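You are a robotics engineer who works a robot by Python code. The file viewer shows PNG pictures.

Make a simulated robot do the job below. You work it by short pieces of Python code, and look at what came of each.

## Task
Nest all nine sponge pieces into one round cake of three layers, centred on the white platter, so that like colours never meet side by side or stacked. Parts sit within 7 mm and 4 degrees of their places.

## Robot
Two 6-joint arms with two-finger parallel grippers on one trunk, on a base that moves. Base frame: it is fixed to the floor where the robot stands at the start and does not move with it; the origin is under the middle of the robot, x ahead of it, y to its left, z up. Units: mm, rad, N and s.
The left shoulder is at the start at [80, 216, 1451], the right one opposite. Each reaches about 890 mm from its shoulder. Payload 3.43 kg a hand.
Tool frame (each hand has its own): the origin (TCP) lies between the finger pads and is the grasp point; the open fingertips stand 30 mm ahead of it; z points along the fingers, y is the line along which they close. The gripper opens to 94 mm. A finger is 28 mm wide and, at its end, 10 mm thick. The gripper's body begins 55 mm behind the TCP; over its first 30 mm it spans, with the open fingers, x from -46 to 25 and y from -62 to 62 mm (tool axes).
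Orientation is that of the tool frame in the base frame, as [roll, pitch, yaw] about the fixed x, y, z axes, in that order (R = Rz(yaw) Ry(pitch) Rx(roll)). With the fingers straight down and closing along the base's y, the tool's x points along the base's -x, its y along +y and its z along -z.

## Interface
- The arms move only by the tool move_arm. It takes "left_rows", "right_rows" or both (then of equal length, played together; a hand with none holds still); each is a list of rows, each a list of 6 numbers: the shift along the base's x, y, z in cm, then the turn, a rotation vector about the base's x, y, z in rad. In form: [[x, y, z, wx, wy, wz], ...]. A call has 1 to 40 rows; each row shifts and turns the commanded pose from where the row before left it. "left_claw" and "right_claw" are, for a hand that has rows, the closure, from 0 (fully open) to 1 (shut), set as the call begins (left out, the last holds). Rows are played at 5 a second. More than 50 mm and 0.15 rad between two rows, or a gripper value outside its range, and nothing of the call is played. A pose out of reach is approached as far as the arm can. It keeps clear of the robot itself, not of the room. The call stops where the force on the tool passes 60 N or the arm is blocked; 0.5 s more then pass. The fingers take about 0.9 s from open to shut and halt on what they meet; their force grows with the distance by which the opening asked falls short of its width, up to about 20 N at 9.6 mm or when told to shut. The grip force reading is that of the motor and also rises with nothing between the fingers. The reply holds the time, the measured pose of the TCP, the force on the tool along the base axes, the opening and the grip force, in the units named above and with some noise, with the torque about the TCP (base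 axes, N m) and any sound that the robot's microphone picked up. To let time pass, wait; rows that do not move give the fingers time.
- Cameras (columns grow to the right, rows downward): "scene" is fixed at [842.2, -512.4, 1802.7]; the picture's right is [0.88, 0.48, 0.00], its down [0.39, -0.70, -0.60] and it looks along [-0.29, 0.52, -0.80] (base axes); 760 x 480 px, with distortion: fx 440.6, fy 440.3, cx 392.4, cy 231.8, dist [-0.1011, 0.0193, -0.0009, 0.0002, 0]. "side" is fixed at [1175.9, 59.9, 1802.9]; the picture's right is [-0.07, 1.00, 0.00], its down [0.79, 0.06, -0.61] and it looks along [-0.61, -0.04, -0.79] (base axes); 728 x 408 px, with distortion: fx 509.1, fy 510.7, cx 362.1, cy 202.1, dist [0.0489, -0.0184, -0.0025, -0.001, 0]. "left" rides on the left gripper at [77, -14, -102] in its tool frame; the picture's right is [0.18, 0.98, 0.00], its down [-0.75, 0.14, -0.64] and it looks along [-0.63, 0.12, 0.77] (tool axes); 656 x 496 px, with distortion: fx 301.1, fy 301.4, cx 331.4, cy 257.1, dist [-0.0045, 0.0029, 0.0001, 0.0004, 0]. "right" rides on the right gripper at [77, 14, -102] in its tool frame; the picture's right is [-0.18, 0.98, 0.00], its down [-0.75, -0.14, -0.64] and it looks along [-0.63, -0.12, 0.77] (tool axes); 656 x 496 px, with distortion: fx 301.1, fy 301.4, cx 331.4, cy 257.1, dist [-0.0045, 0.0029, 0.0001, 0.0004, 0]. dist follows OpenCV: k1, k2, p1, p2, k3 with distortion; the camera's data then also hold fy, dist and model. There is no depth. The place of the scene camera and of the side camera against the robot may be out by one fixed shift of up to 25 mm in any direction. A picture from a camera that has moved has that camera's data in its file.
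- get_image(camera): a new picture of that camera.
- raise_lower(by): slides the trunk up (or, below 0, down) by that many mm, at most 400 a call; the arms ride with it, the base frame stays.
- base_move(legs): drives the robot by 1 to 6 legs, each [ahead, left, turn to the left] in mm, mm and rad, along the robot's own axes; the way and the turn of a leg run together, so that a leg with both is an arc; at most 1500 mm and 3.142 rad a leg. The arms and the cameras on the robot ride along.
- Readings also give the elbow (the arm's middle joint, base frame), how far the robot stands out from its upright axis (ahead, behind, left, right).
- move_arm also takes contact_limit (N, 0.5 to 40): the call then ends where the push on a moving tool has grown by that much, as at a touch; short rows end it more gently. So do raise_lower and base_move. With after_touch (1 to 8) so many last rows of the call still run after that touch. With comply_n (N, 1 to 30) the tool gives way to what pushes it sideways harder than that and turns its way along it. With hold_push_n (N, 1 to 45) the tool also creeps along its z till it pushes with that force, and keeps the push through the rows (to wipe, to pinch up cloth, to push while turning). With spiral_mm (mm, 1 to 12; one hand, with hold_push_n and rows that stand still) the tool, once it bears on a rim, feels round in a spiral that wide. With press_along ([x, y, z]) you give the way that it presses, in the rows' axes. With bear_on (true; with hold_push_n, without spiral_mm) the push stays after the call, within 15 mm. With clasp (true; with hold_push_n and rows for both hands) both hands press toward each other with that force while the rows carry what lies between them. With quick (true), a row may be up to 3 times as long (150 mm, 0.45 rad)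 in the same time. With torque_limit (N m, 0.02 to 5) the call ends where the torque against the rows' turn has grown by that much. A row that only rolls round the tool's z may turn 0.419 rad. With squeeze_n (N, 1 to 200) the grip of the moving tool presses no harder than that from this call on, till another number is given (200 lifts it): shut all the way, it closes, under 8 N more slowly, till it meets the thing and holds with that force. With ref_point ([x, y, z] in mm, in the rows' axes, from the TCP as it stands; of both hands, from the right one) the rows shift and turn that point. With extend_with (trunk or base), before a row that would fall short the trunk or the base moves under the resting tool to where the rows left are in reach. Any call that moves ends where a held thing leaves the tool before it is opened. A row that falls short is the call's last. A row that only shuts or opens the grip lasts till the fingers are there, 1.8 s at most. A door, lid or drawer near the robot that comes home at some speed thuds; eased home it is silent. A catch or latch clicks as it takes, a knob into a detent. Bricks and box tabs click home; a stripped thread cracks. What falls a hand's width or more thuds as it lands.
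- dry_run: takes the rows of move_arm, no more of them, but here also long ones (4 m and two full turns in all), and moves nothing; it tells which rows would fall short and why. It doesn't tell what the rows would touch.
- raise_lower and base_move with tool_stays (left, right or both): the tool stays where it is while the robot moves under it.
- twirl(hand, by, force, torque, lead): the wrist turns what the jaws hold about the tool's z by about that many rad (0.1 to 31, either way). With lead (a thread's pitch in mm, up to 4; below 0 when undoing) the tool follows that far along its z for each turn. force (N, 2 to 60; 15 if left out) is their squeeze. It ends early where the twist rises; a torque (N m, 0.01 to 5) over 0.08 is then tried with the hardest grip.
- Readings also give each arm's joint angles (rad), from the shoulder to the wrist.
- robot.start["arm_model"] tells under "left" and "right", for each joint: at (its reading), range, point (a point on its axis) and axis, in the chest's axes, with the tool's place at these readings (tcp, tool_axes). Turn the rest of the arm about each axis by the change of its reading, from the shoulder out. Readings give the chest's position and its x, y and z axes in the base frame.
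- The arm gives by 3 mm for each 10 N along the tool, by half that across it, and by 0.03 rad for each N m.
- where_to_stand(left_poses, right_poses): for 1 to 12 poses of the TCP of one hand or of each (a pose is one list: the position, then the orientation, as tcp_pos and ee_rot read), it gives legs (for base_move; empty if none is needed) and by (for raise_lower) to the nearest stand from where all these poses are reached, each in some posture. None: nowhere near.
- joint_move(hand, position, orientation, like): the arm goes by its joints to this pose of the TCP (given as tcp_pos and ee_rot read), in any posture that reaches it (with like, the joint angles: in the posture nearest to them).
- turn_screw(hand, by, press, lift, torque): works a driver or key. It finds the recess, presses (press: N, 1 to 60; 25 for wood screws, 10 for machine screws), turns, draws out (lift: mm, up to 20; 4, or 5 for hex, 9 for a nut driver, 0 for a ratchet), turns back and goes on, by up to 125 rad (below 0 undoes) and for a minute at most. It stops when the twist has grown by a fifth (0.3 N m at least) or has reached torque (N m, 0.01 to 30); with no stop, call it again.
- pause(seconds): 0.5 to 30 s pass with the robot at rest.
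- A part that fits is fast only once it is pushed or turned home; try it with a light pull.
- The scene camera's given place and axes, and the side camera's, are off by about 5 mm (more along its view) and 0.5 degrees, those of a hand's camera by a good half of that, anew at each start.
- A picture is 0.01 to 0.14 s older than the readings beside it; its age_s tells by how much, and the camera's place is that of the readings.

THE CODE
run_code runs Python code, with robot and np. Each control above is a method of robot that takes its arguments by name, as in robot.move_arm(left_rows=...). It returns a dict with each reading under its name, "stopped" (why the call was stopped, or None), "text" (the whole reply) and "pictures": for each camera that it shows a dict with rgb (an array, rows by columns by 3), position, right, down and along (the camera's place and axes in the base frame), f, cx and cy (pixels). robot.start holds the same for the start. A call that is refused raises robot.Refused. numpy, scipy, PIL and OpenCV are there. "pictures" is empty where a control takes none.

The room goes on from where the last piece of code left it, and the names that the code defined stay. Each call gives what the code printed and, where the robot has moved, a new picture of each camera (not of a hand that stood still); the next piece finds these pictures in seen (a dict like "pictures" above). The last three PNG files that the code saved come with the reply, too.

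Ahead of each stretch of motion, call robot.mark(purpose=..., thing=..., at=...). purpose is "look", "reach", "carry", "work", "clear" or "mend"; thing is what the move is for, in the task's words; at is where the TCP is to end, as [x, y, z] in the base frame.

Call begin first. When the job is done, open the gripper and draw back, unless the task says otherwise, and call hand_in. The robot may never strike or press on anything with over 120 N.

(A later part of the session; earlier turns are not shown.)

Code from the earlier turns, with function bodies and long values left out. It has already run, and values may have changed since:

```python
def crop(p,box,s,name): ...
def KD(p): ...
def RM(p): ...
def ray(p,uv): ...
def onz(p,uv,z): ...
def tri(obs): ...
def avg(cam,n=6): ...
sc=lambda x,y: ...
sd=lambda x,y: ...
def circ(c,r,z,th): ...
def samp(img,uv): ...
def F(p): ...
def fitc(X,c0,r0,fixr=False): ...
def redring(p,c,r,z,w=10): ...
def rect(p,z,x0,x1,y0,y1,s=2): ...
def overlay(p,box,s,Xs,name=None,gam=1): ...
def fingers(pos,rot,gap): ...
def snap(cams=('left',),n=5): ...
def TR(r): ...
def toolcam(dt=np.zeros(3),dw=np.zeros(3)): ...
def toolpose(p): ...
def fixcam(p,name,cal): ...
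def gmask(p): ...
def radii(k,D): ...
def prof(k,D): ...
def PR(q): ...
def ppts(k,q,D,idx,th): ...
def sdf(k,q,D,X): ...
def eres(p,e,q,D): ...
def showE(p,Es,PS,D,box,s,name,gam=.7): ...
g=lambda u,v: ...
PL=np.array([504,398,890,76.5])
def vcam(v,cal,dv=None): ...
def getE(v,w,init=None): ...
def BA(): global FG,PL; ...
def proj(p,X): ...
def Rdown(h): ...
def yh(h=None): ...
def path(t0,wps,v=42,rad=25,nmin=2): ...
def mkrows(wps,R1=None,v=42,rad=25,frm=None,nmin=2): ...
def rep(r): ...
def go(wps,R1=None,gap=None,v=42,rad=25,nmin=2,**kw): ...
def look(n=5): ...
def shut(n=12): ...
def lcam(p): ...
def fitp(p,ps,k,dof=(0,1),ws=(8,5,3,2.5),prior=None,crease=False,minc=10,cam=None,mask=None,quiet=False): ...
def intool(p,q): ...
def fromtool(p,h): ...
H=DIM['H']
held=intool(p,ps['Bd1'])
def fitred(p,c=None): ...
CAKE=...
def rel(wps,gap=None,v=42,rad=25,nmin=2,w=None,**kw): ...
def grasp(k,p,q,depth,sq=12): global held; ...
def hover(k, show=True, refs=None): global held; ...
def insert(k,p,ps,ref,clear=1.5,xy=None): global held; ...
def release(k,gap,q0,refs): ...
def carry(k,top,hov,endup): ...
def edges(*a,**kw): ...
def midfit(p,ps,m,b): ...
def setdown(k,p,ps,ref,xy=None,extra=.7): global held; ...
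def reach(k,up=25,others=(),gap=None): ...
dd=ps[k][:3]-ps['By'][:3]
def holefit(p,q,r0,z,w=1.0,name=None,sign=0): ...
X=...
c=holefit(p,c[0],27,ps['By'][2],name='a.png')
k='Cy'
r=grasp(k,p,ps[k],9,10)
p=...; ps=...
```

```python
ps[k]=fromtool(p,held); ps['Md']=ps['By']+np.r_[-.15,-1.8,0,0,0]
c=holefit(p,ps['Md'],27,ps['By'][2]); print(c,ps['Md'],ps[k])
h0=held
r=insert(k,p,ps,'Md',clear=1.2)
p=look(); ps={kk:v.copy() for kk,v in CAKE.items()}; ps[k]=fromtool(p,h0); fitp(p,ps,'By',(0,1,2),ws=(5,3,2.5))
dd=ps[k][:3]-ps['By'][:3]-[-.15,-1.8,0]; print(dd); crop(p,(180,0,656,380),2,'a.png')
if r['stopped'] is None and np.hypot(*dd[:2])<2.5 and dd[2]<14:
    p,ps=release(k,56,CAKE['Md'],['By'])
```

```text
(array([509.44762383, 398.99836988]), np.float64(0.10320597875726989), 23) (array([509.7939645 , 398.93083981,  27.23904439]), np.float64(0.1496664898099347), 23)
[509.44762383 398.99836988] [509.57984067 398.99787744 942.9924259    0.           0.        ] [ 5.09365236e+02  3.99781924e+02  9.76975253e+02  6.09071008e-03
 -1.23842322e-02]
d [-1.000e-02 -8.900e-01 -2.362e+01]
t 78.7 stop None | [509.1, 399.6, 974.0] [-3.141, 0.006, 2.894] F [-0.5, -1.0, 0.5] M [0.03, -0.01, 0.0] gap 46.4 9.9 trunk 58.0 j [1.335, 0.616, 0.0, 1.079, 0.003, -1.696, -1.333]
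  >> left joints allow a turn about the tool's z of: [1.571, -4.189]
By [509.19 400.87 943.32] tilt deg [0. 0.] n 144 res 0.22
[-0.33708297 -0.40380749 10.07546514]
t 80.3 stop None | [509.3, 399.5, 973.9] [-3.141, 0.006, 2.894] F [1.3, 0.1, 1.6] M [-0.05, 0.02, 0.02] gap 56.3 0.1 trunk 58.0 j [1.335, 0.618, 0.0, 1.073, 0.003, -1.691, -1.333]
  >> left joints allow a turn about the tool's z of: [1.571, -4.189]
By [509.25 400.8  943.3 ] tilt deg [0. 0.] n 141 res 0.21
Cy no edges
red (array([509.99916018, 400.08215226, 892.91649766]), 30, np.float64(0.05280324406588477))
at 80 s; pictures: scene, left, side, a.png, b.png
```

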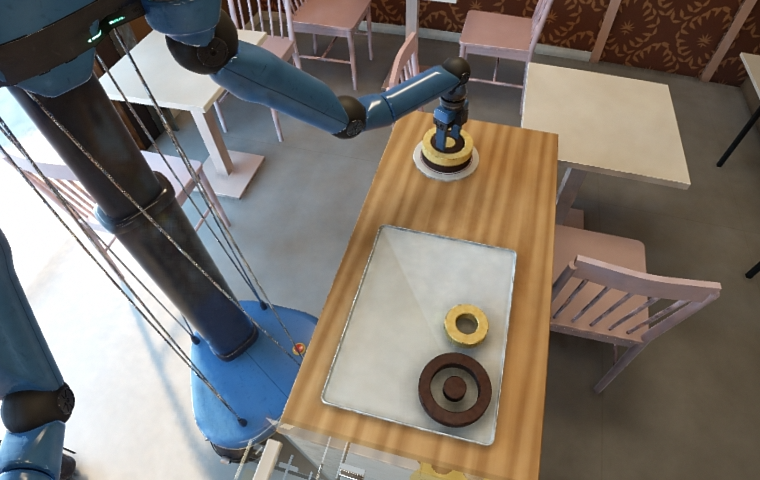

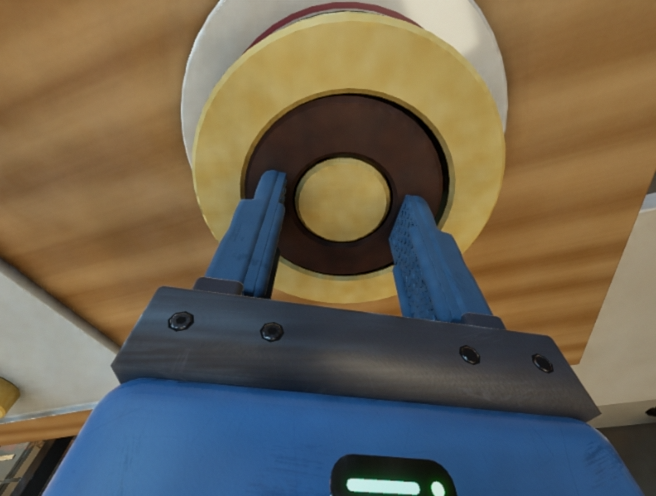

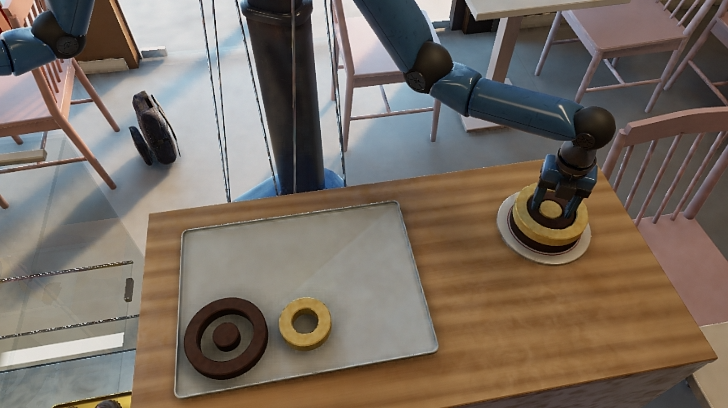

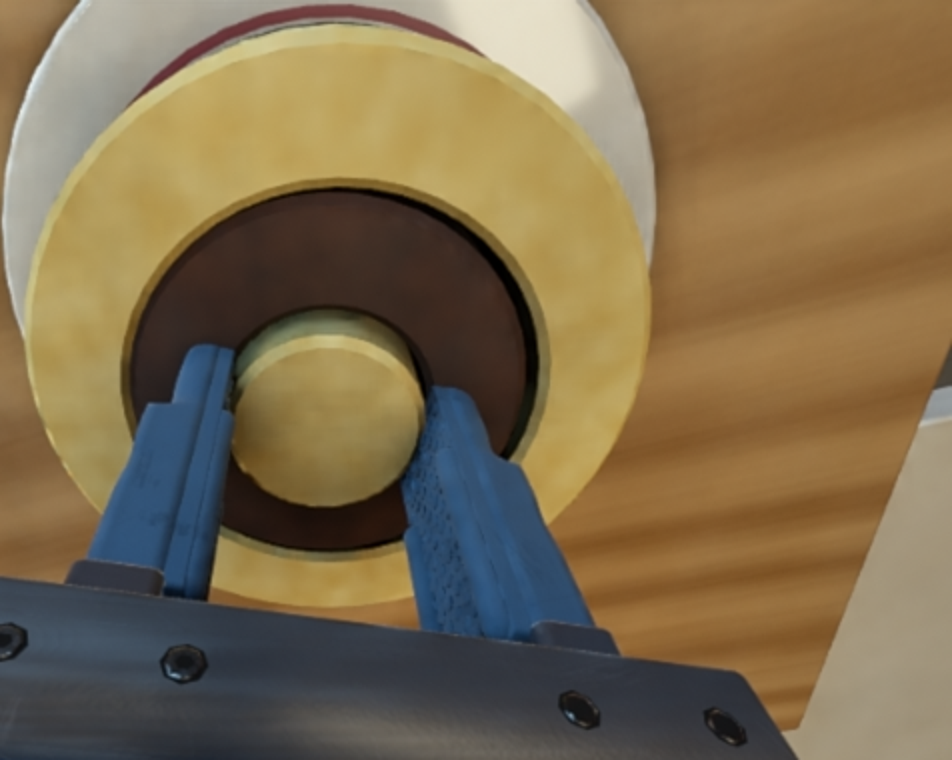

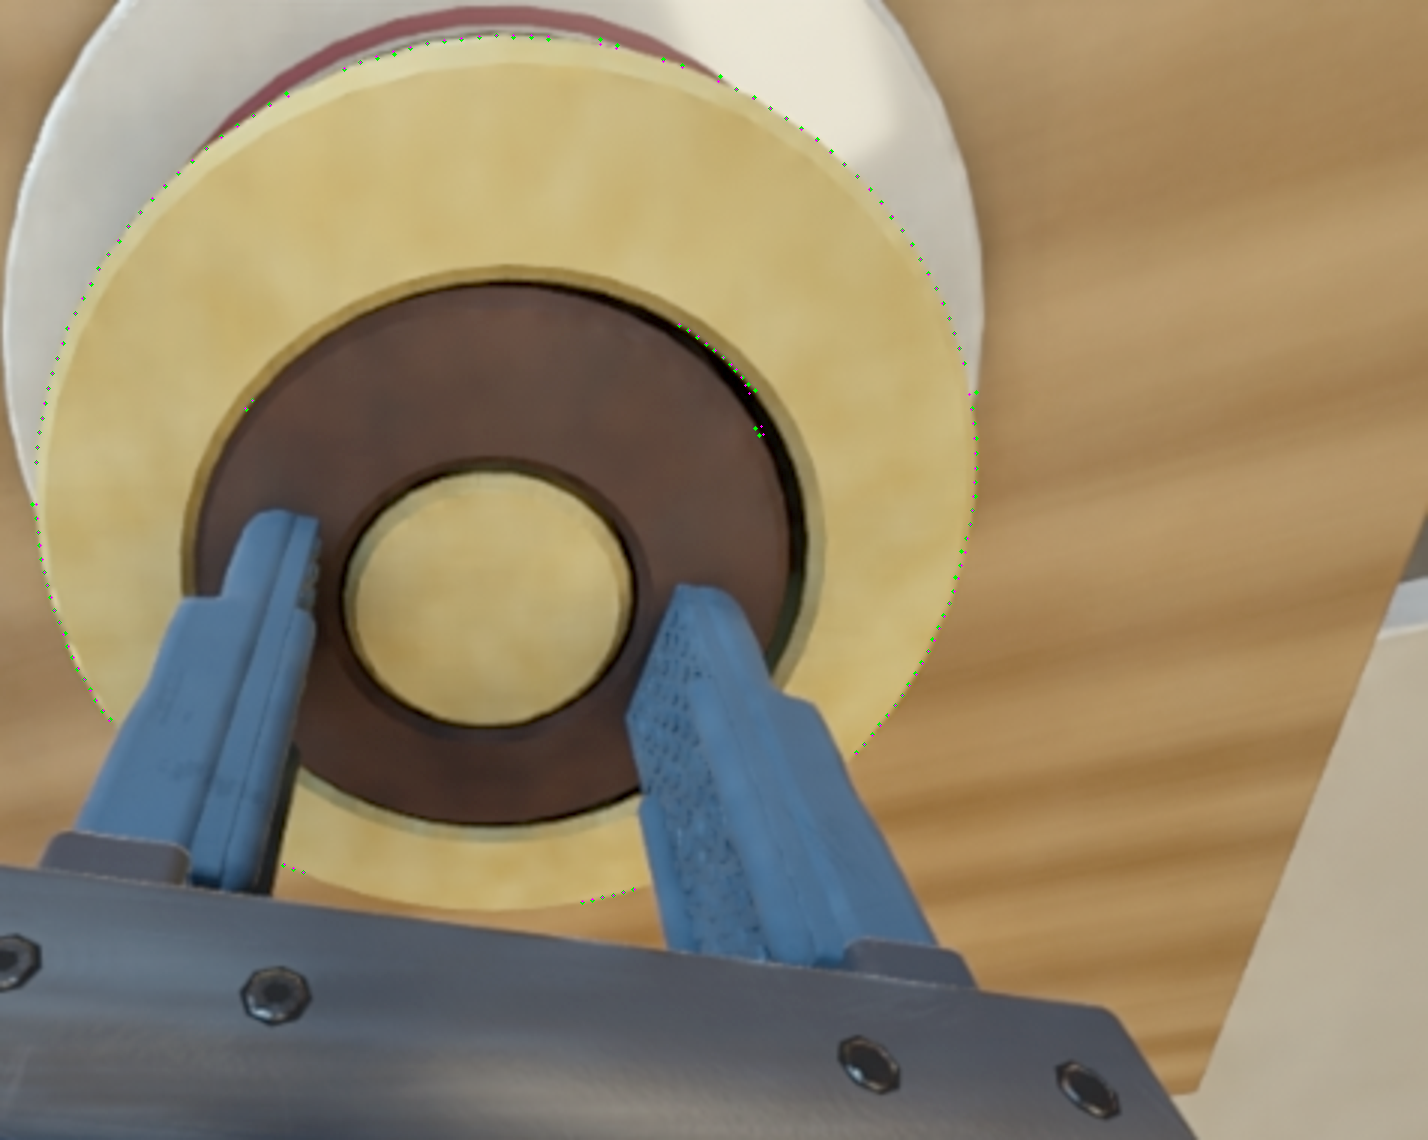

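```python
CAKE['Cy']=CAKE['Md'].copy()
k='Bd2'; p,ps=reach(k,20,['Cd2'],gap=40)
r=grasp(k,p,ps[k],18,12)
if 23<r['left_finger_gap']<28:
    carry(k,CAKE['By'][:3]+[0,0,H],9,0)
    p,ps=hover(k,refs=['By','Bd1']); print(fitred(p))
```

```text
every row is in reach
t 85.1 stop None | [804.1, -289.8, 950.4] [-3.141, 0.006, 2.895] F [-0.5, -1.1, -0.3] M [-0.03, -0.03, 0.0] gap 41.3 0.0 trunk 58.0 j [-0.089, 0.742, 0.0, 0.778, 0.0, -1.515, 0.091]
  >> left joints allow a turn about the tool's z of: [2.967, -2.793]
Bd2 [ 819.2  -231.43  912.81] tilt deg [0. 0.] n 308 res 0.1
Cd2 [ 816.43 -233.99  920.  ] tilt deg [0. 0.] n 66 res 0.33
[ 803.96389711 -291.16225244  951.49713424] (array([-5.62387951e-02,  6.16654925e+01,  3.86619108e+01]), array([-3.84914205e-03, -4.58250183e-04, -9.99992487e-01]))
d [  0.1  -0.1 -26.7]
t 86.4 stop None | [804.6, -291.5, 924.4] [3.14, 0.005, 2.896] F [-0.2, -0.2, 0.4] M [0.0, 0.01, 0.0] gap 41.3 0.0 trunk 58.0 j [-0.089, 0.78, 0.0, 0.621, 0.0, -1.396, 0.091]
  >> left joints allow a turn about the tool's z of: [2.967, -2.793]
t 88.0 stop None | [804.5, -291.7, 924.0] [3.138, 0.003, 2.896] F [0.1, -0.4, -0.8] M [0.05, 0.02, 0.01] gap 25.5 11.1 trunk 58.0 j [-0.089, 0.782, 0.0, 0.616, -0.002, -1.395, 0.093]
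  >> left joints allow a turn about the tool's z of: [2.967, -2.793]
Bd2 [ 821.96 -232.37  912.09] tilt deg [0.03 0.02] n 199 res 0.1
held (array([-1.57825542, 61.95856049, 12.72807652]), array([-0.00404751,  0.00271281, -0.99998813]))
every row is in reach
t 92.7 stop None | [492.4, 343.2, 993.4] [-3.141, 0.003, 2.896] F [0.6, -0.4, -1.0] M [-0.05, 0.04, 0.01] gap 25.5 10.9 trunk 58.0 j [1.316, 0.442, 0.0, 1.431, 0.005, -1.874, -1.311]
  >> left joints allow a turn about the tool's z of: [1.571, -4.189]
Bd2 [510.2  403.6  980.45] tilt deg [-0.46  0.04] n 141 res 0.1
held (array([-1.74013722, 62.15244983, 12.7435201 ]), array([-0.00311147,  0.0059729 , -0.99997732]))
By [509.84 401.16 945.  ] tilt deg [0. 0.] n 47 res 0.14
Bd1 [510.59 401.09 914.63] tilt deg [0. 0.] n 48 res 0.08
tool [493.4 343.8 993.3]
(array([511.00683203, 400.50127636, 887.87642791]), 59, np.float64(0.033102244306860484))
at 93 s; pictures: scene, left, side, a.png, b.png
```

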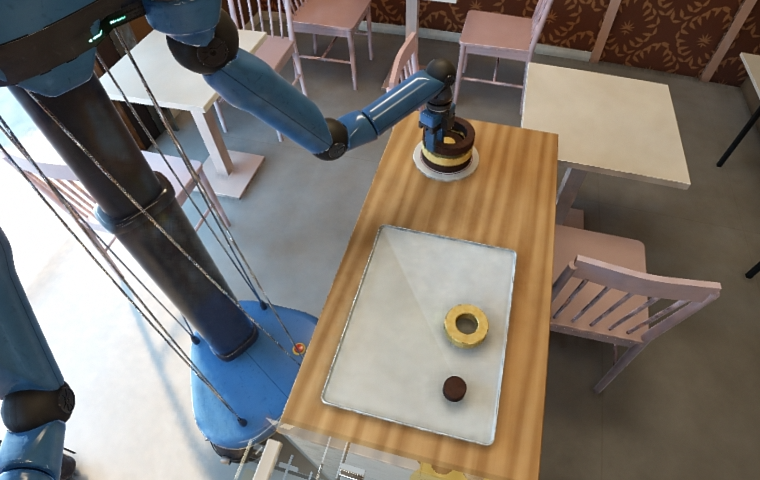

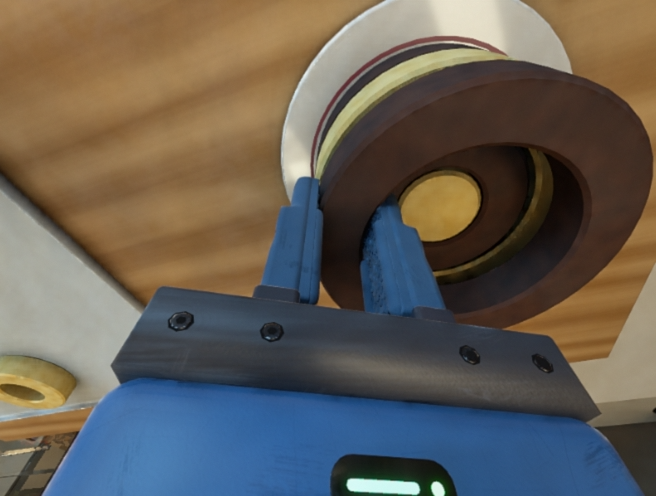

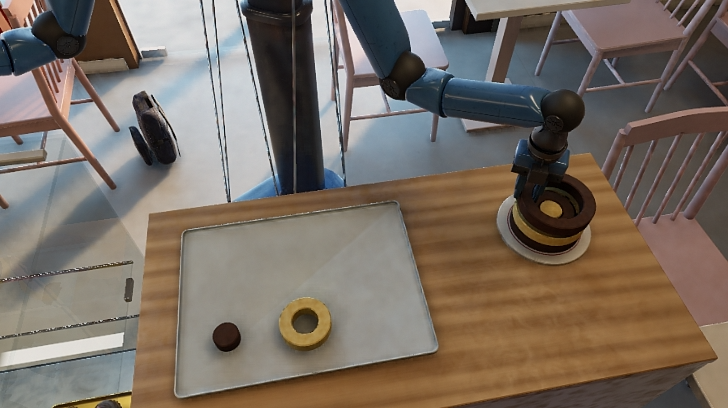

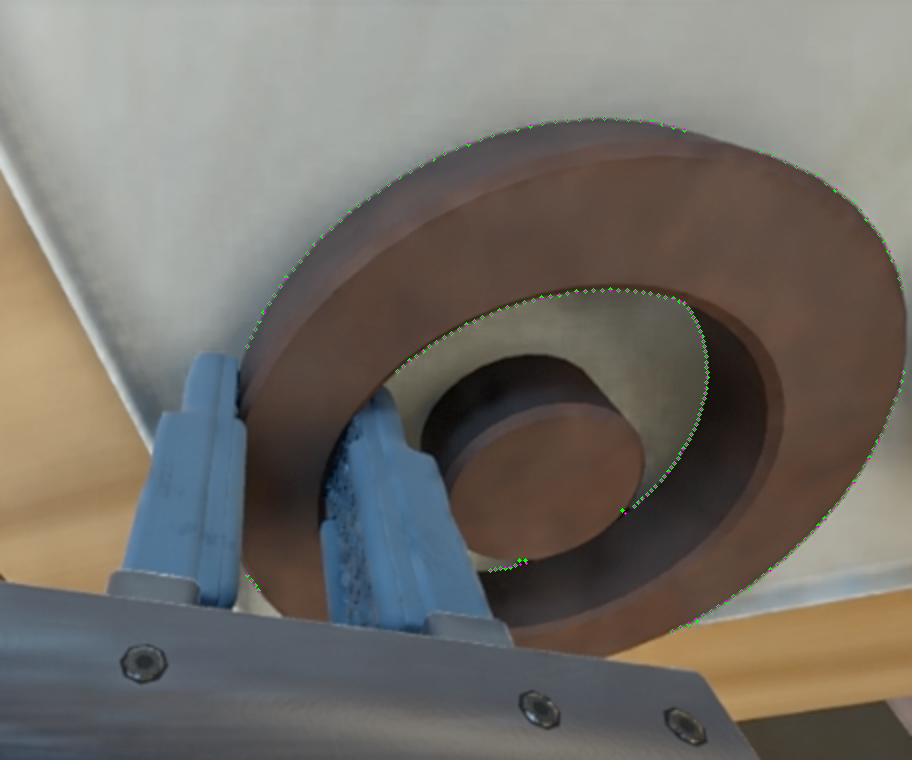

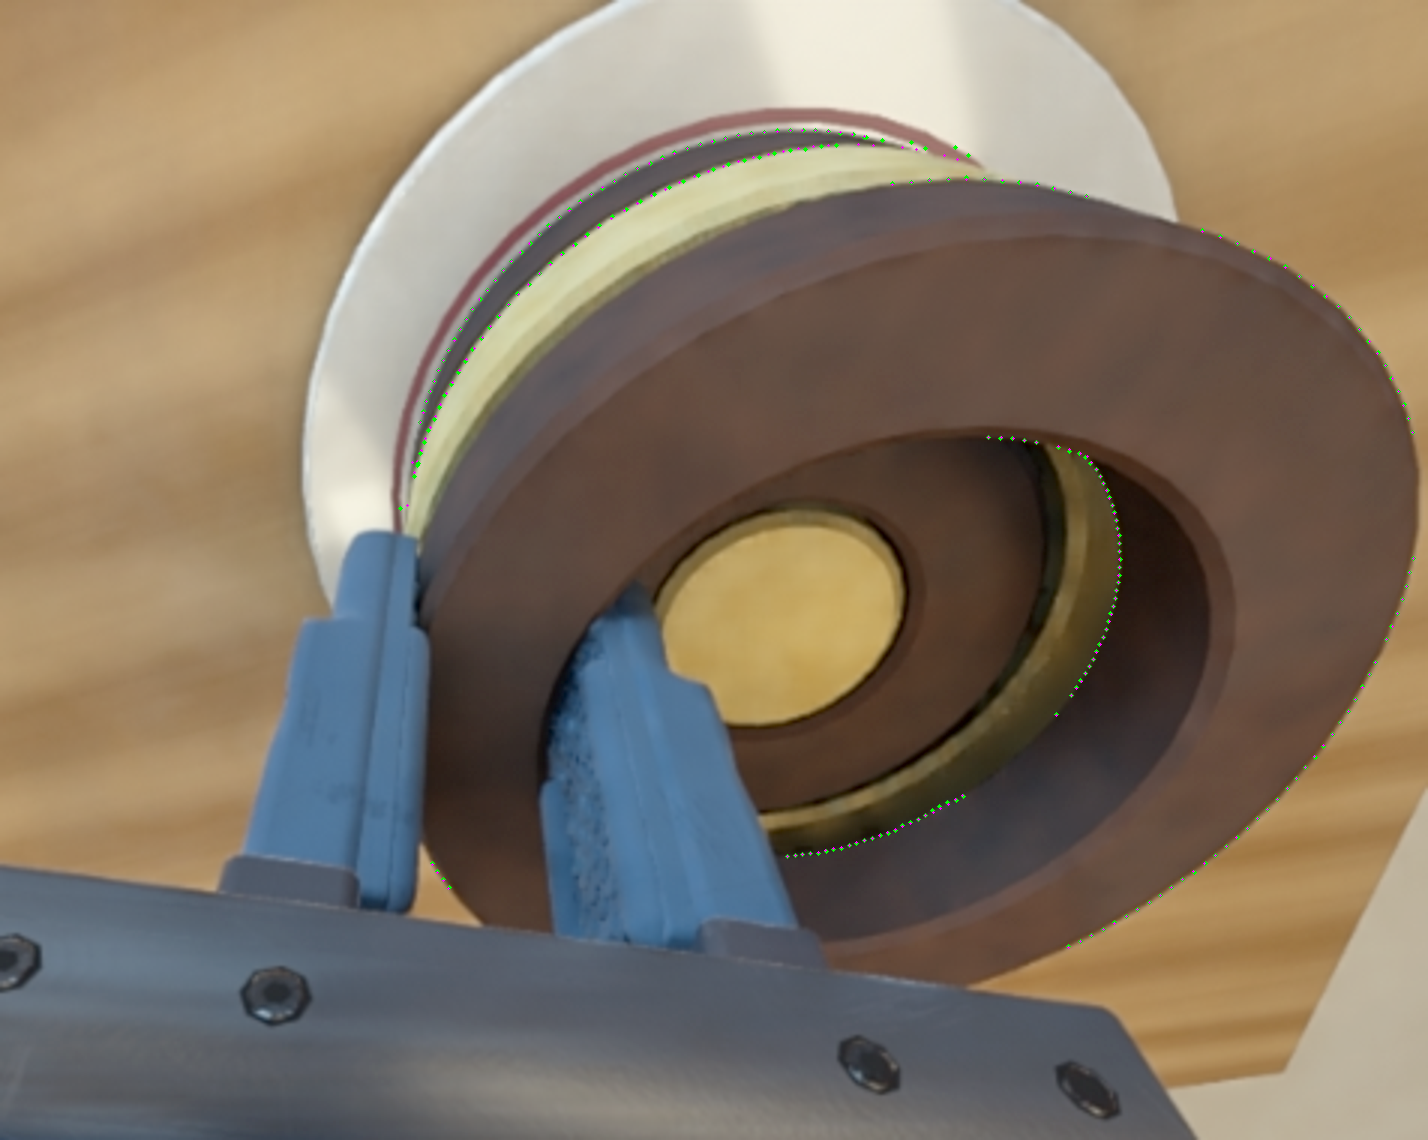

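```python
ps['By'][2]=942.8
r=setdown(k,p,ps,'By',xy=np.array([510.5,401.1]),extra=1.2)
p,ps=hover(k,refs=['By','Bd1']); print(fitred(p))
dd=ps[k][:3]-ps['Bd1'][:3]-[0,0,2*H]; print(dd)
if np.hypot(*dd[:2])<2 and dd[2]<2.2:
    p,ps=release(k,42,CAKE['By']+np.r_[0,0,H,0,0],['By','Bd1'])
```

```text
d [  0.32  -2.27 -11.13]
t 94.6 stop stopped in row 6 (left hand): the force on the tool changed by as much as was asked; the commanded pose now lies on the row's line, as far along as the tool got | [492.7, 339.8, 983.0] [3.14, 0.003, 2.897] F [-0.7, 0.7, 0.2] M [-0.01, 0.02, -0.03] gap 25.5 11.0 trunk 58.0 j [1.311, 0.428, 0.0, 1.424, 0.005, -1.852, -1.306]
  >> left joints allow a turn about the tool's z of: [1.571, -4.189]
  >> stopped in row 6 (left hand): the force on the tool changed by as much as was asked; the commanded pose now lies on the row's line, as far along as the tool got
Bd2 [509.48 399.69 971.85] tilt deg [-0.    0.02] n 122 res 0.13
held (array([-1.74478458, 61.95519166, 12.82366731]), array([-6.15457641e-03,  1.00804974e-04, -9.99981055e-01]))
By [508.78 401.41 943.51] tilt deg [0. 0.] n 49 res 0.08
Bd1 [509.21 401.2  915.11] tilt deg [0. 0.] n 52 res 0.1
tool [492.7 340.  984.7]
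(array([509.64911441, 400.62050537, 888.26116204]), 56, np.float64(0.03818360749951921))
[ 0.27243163 -1.51106701  1.2838195 ]
t 95.3 stop None | [493.0, 339.8, 982.6] [3.14, 0.003, 2.897] F [-0.8, -0.6, 0.3] M [0.01, -0.03, 0.0] gap 41.7 0.1 trunk 58.0 j [1.311, 0.428, 0.0, 1.422, 0.005, -1.85, -1.306]
  >> left joints allow a turn about the tool's z of: [1.571, -4.189]
By [508.73 401.47 943.67] tilt deg [0. 0.] n 50 res 0.12
Bd1 [509.18 401.23 915.29] tilt deg [0. 0.] n 51 res 0.09
Bd2 [509.57 399.76 971.78] tilt deg [0. 0.] n 121 res 0.1
red (array([509.60503213, 400.65446821, 888.5462343 ]), 62, np.float64(0.040397391636517455))
at 95 s; pictures: scene, left, side, b.png
```

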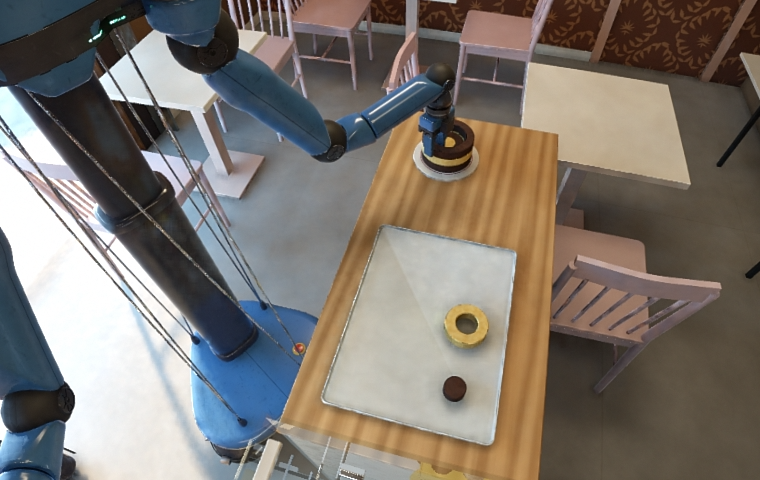

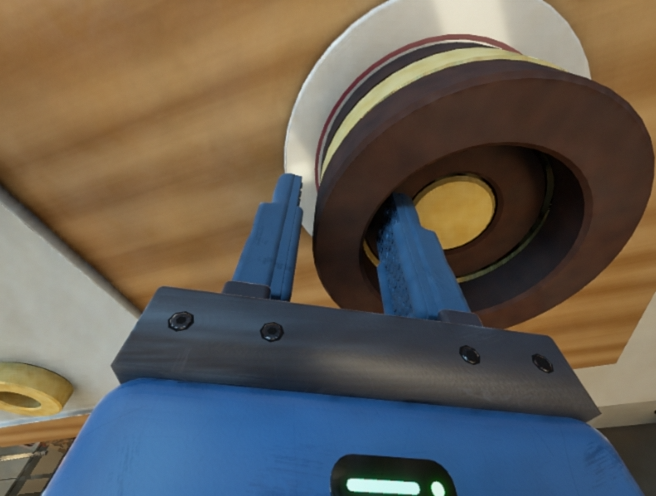

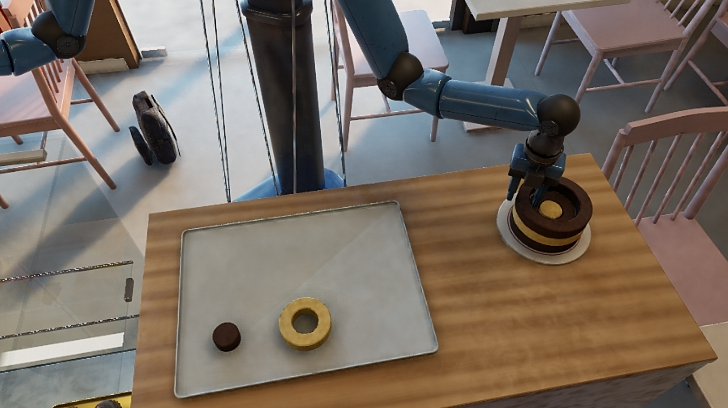

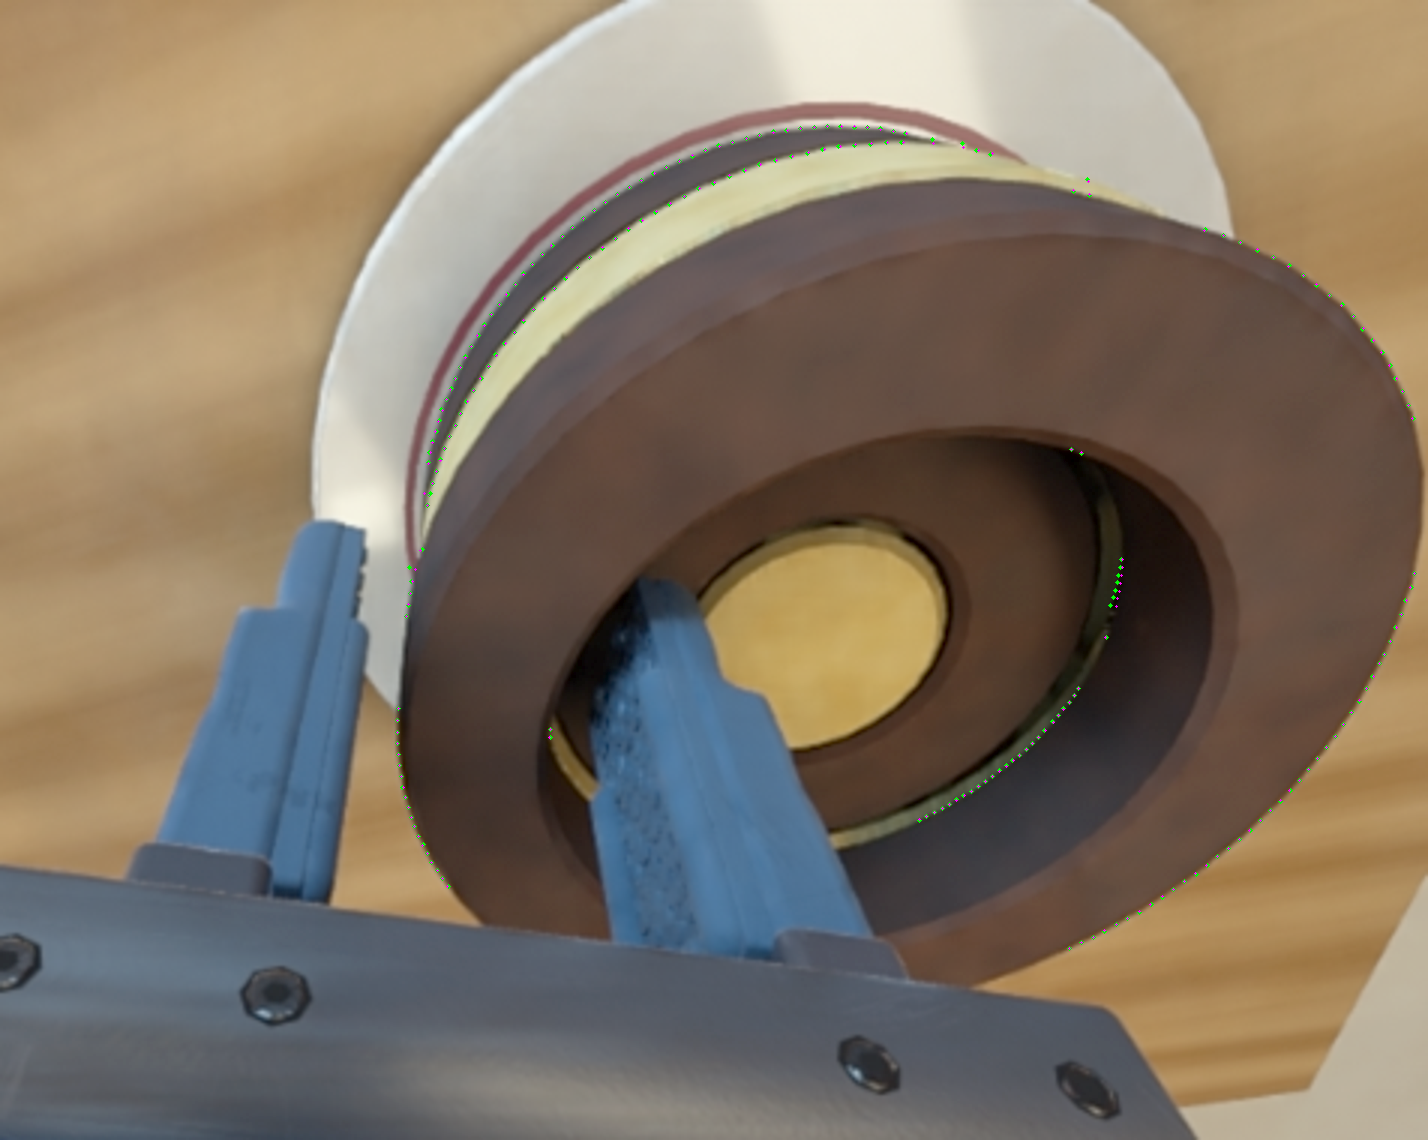

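```python
CAKE['Bd2']=np.r_[PL[0]-.3,PL[1]-.9,971.7,0,0]
k='My2'; p,ps=reach(k,37)
r=grasp(k,p,ps[k],10,12)
if 24<r['left_finger_gap']<29:
    carry(k,CAKE['Bd2'][:3],H+5,11)
    p,ps=hover(k,refs=['Bd2'])
```

```text
every row is in reach
t 99.3 stop None | [774.6, -122.5, 951.6] [3.14, 0.003, 2.897] F [-1.1, -1.0, 0.2] M [0.02, 0.01, 0.02] gap 41.7 0.0 trunk 58.0 j [0.197, 0.501, 0.0, 1.208, 0.002, -1.705, -0.194]
  >> left joints allow a turn about the tool's z of: [2.793, -3.142]
My2 [782.93 -88.92 912.02] tilt deg [0. 0.] n 204 res 0.12
[ 774.96096788 -123.74033221  952.95243289] (array([ 0.86017843, 35.65956347, 40.97241286]), array([-0.00426775,  0.00130316, -0.99999004]))
d [ -0.6   0.8 -21. ]
t 100.5 stop None | [775.3, -121.5, 930.9] [-3.141, 0.003, 2.897] F [0.6, -0.3, 0.2] M [-0.01, -0.01, -0.02] gap 41.7 0.0 trunk 58.0 j [0.201, 0.501, 0.0, 1.145, 0.002, -1.641, -0.197]
  >> left joints allow a turn about the tool's z of: [2.793, -3.142]
t 101.8 stop None | [775.0, -121.7, 931.0] [-3.141, 0.003, 2.897] F [-1.0, -0.3, -0.2] M [0.01, -0.04, -0.03] gap 27.0 12.1 trunk 58.0 j [0.201, 0.501, 0.0, 1.143, 0.002, -1.641, -0.197]
  >> left joints allow a turn about the tool's z of: [2.793, -3.142]
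My2 [783.95 -87.94 910.67] tilt deg [ 0.18 -0.77] n 161 res 0.25
held (array([-0.18180597, 35.11794441, 21.35129148]), array([ 0.0090609 , -0.00693854, -0.99993488]))
every row is in reach
t 105.8 stop None | [501.7, 363.8, 1026.7] [-3.141, 0.003, 2.896] F [-0.5, 0.3, -0.8] M [-0.04, 0.04, -0.02] gap 26.9 11.6 trunk 58.0 j [1.319, 0.529, 0.0, 1.395, 0.003, -1.925, -1.314]
  >> left joints allow a turn about the tool's z of: [1.571, -4.189]
My2 [ 509.68  397.38 1007.28] tilt deg [-0.06  0.29] n 164 res 0.2
held (array([-0.22808472, 34.72528935, 20.4026852 ]), array([-8.56559392e-03, -4.28143451e-04, -9.99963223e-01]))
Bd2 [509.38 398.56 972.15] tilt deg [0. 0.] n 79 res 0.1
tool [ 501.   363.8 1027.8]
at 106 s; pictures: scene, left, side, a.png, b.png
```

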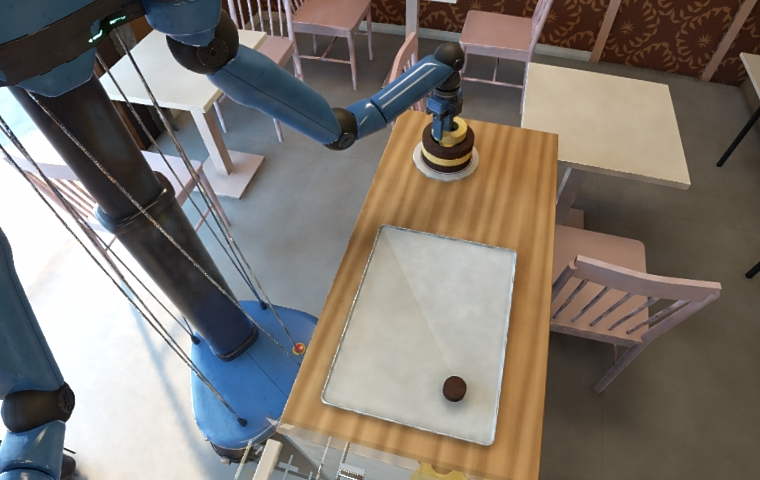

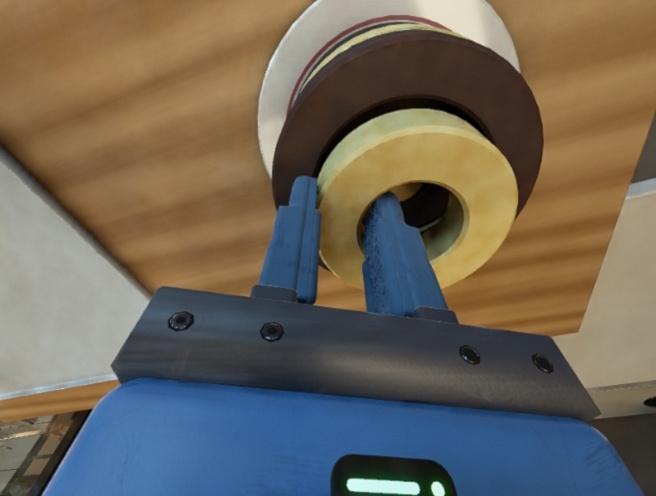

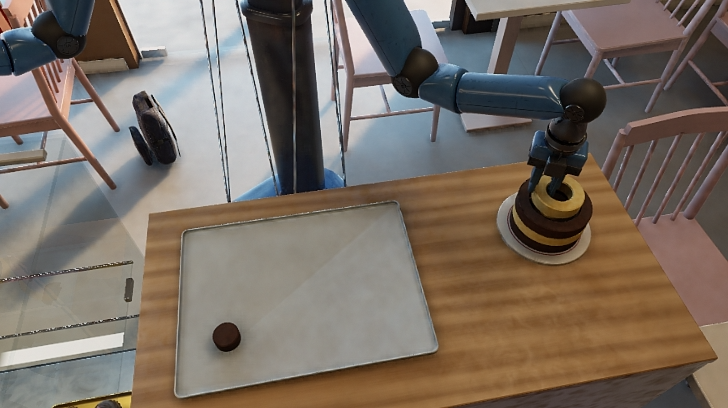

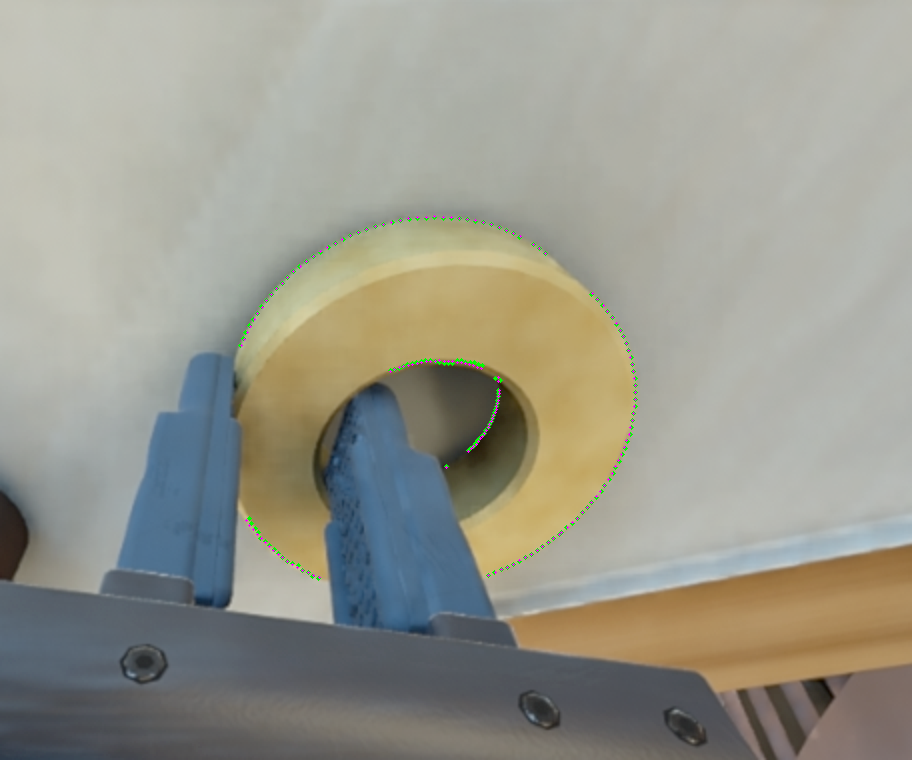

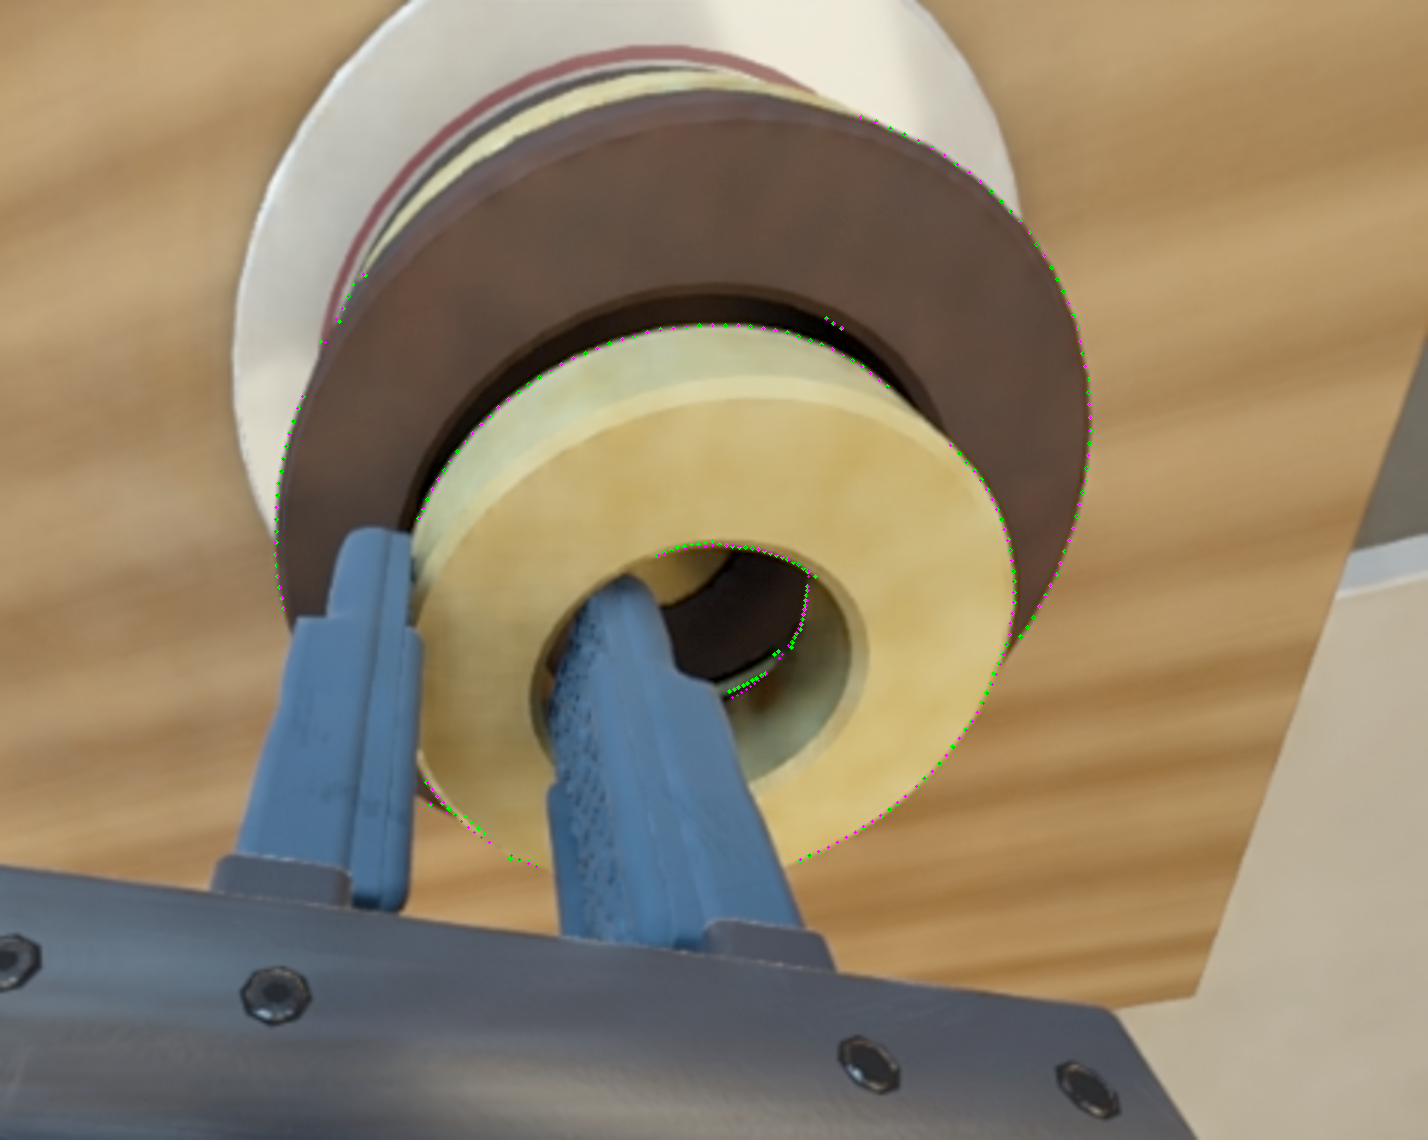

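```python
r=insert(k,p,ps,'Bd2',clear=1.2,xy=ps['Bd2'][:2]+[0.1,0.4])
p,ps=hover(k,refs=['Bd2'])
dd=ps[k][:3]-ps['Bd2'][:3]; print(dd)
if r['stopped'] is None and np.hypot(*dd[:2])<2.5 and dd[2]<15:
    p,ps=release(k,58,CAKE['Bd2'],['Bd2','By'])
```

```text
d [ -0.12   1.6  -24.43]
t 108.0 stop None | [500.5, 367.4, 1001.7] [-3.141, 0.003, 2.896] F [-0.3, 0.3, -0.2] M [-0.07, -0.02, -0.01] gap 26.9 11.3 trunk 58.0 j [1.321, 0.52, 0.0, 1.332, 0.003, -1.854, -1.318]
  >> left joints allow a turn about the tool's z of: [1.571, -4.189]
My2 [509.16 399.17 982.93] tilt deg [0.69 0.24] n 124 res 0.12
held (array([ 0.26806853, 33.82236338, 19.82744533]), array([-0.00947721, -0.01342417, -0.99986498]))
Bd2 [509.83 398.84 971.63] tilt deg [0. 0.] n 103 res 0.11
tool [ 501.2  366.4 1002.9]
[-0.6700969   0.32528393 11.29931637]
t 108.8 stop None | [500.4, 367.6, 1002.8] [-3.141, 0.003, 2.897] F [0.3, 0.9, 0.0] M [0.03, 0.01, 0.01] gap 58.1 0.0 trunk 58.0 j [1.321, 0.522, 0.0, 1.332, 0.003, -1.855, -1.318]
  >> left joints allow a turn about the tool's z of: [1.571, -4.189]
Bd2 [509.58 398.94 971.85] tilt deg [0. 0.] n 95 res 0.1
By [507.84 399.22 934.93] tilt deg [0. 0.] n 33 res 0.36
My2 [509.35 398.77 972.45] tilt deg [0. 0.] n 83 res 0.12
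red (array([509.44974859, 399.77010397, 889.10861126]), 46, np.float64(0.03812638258288814))
at 109 s; pictures: scene, left, side, b.png
```

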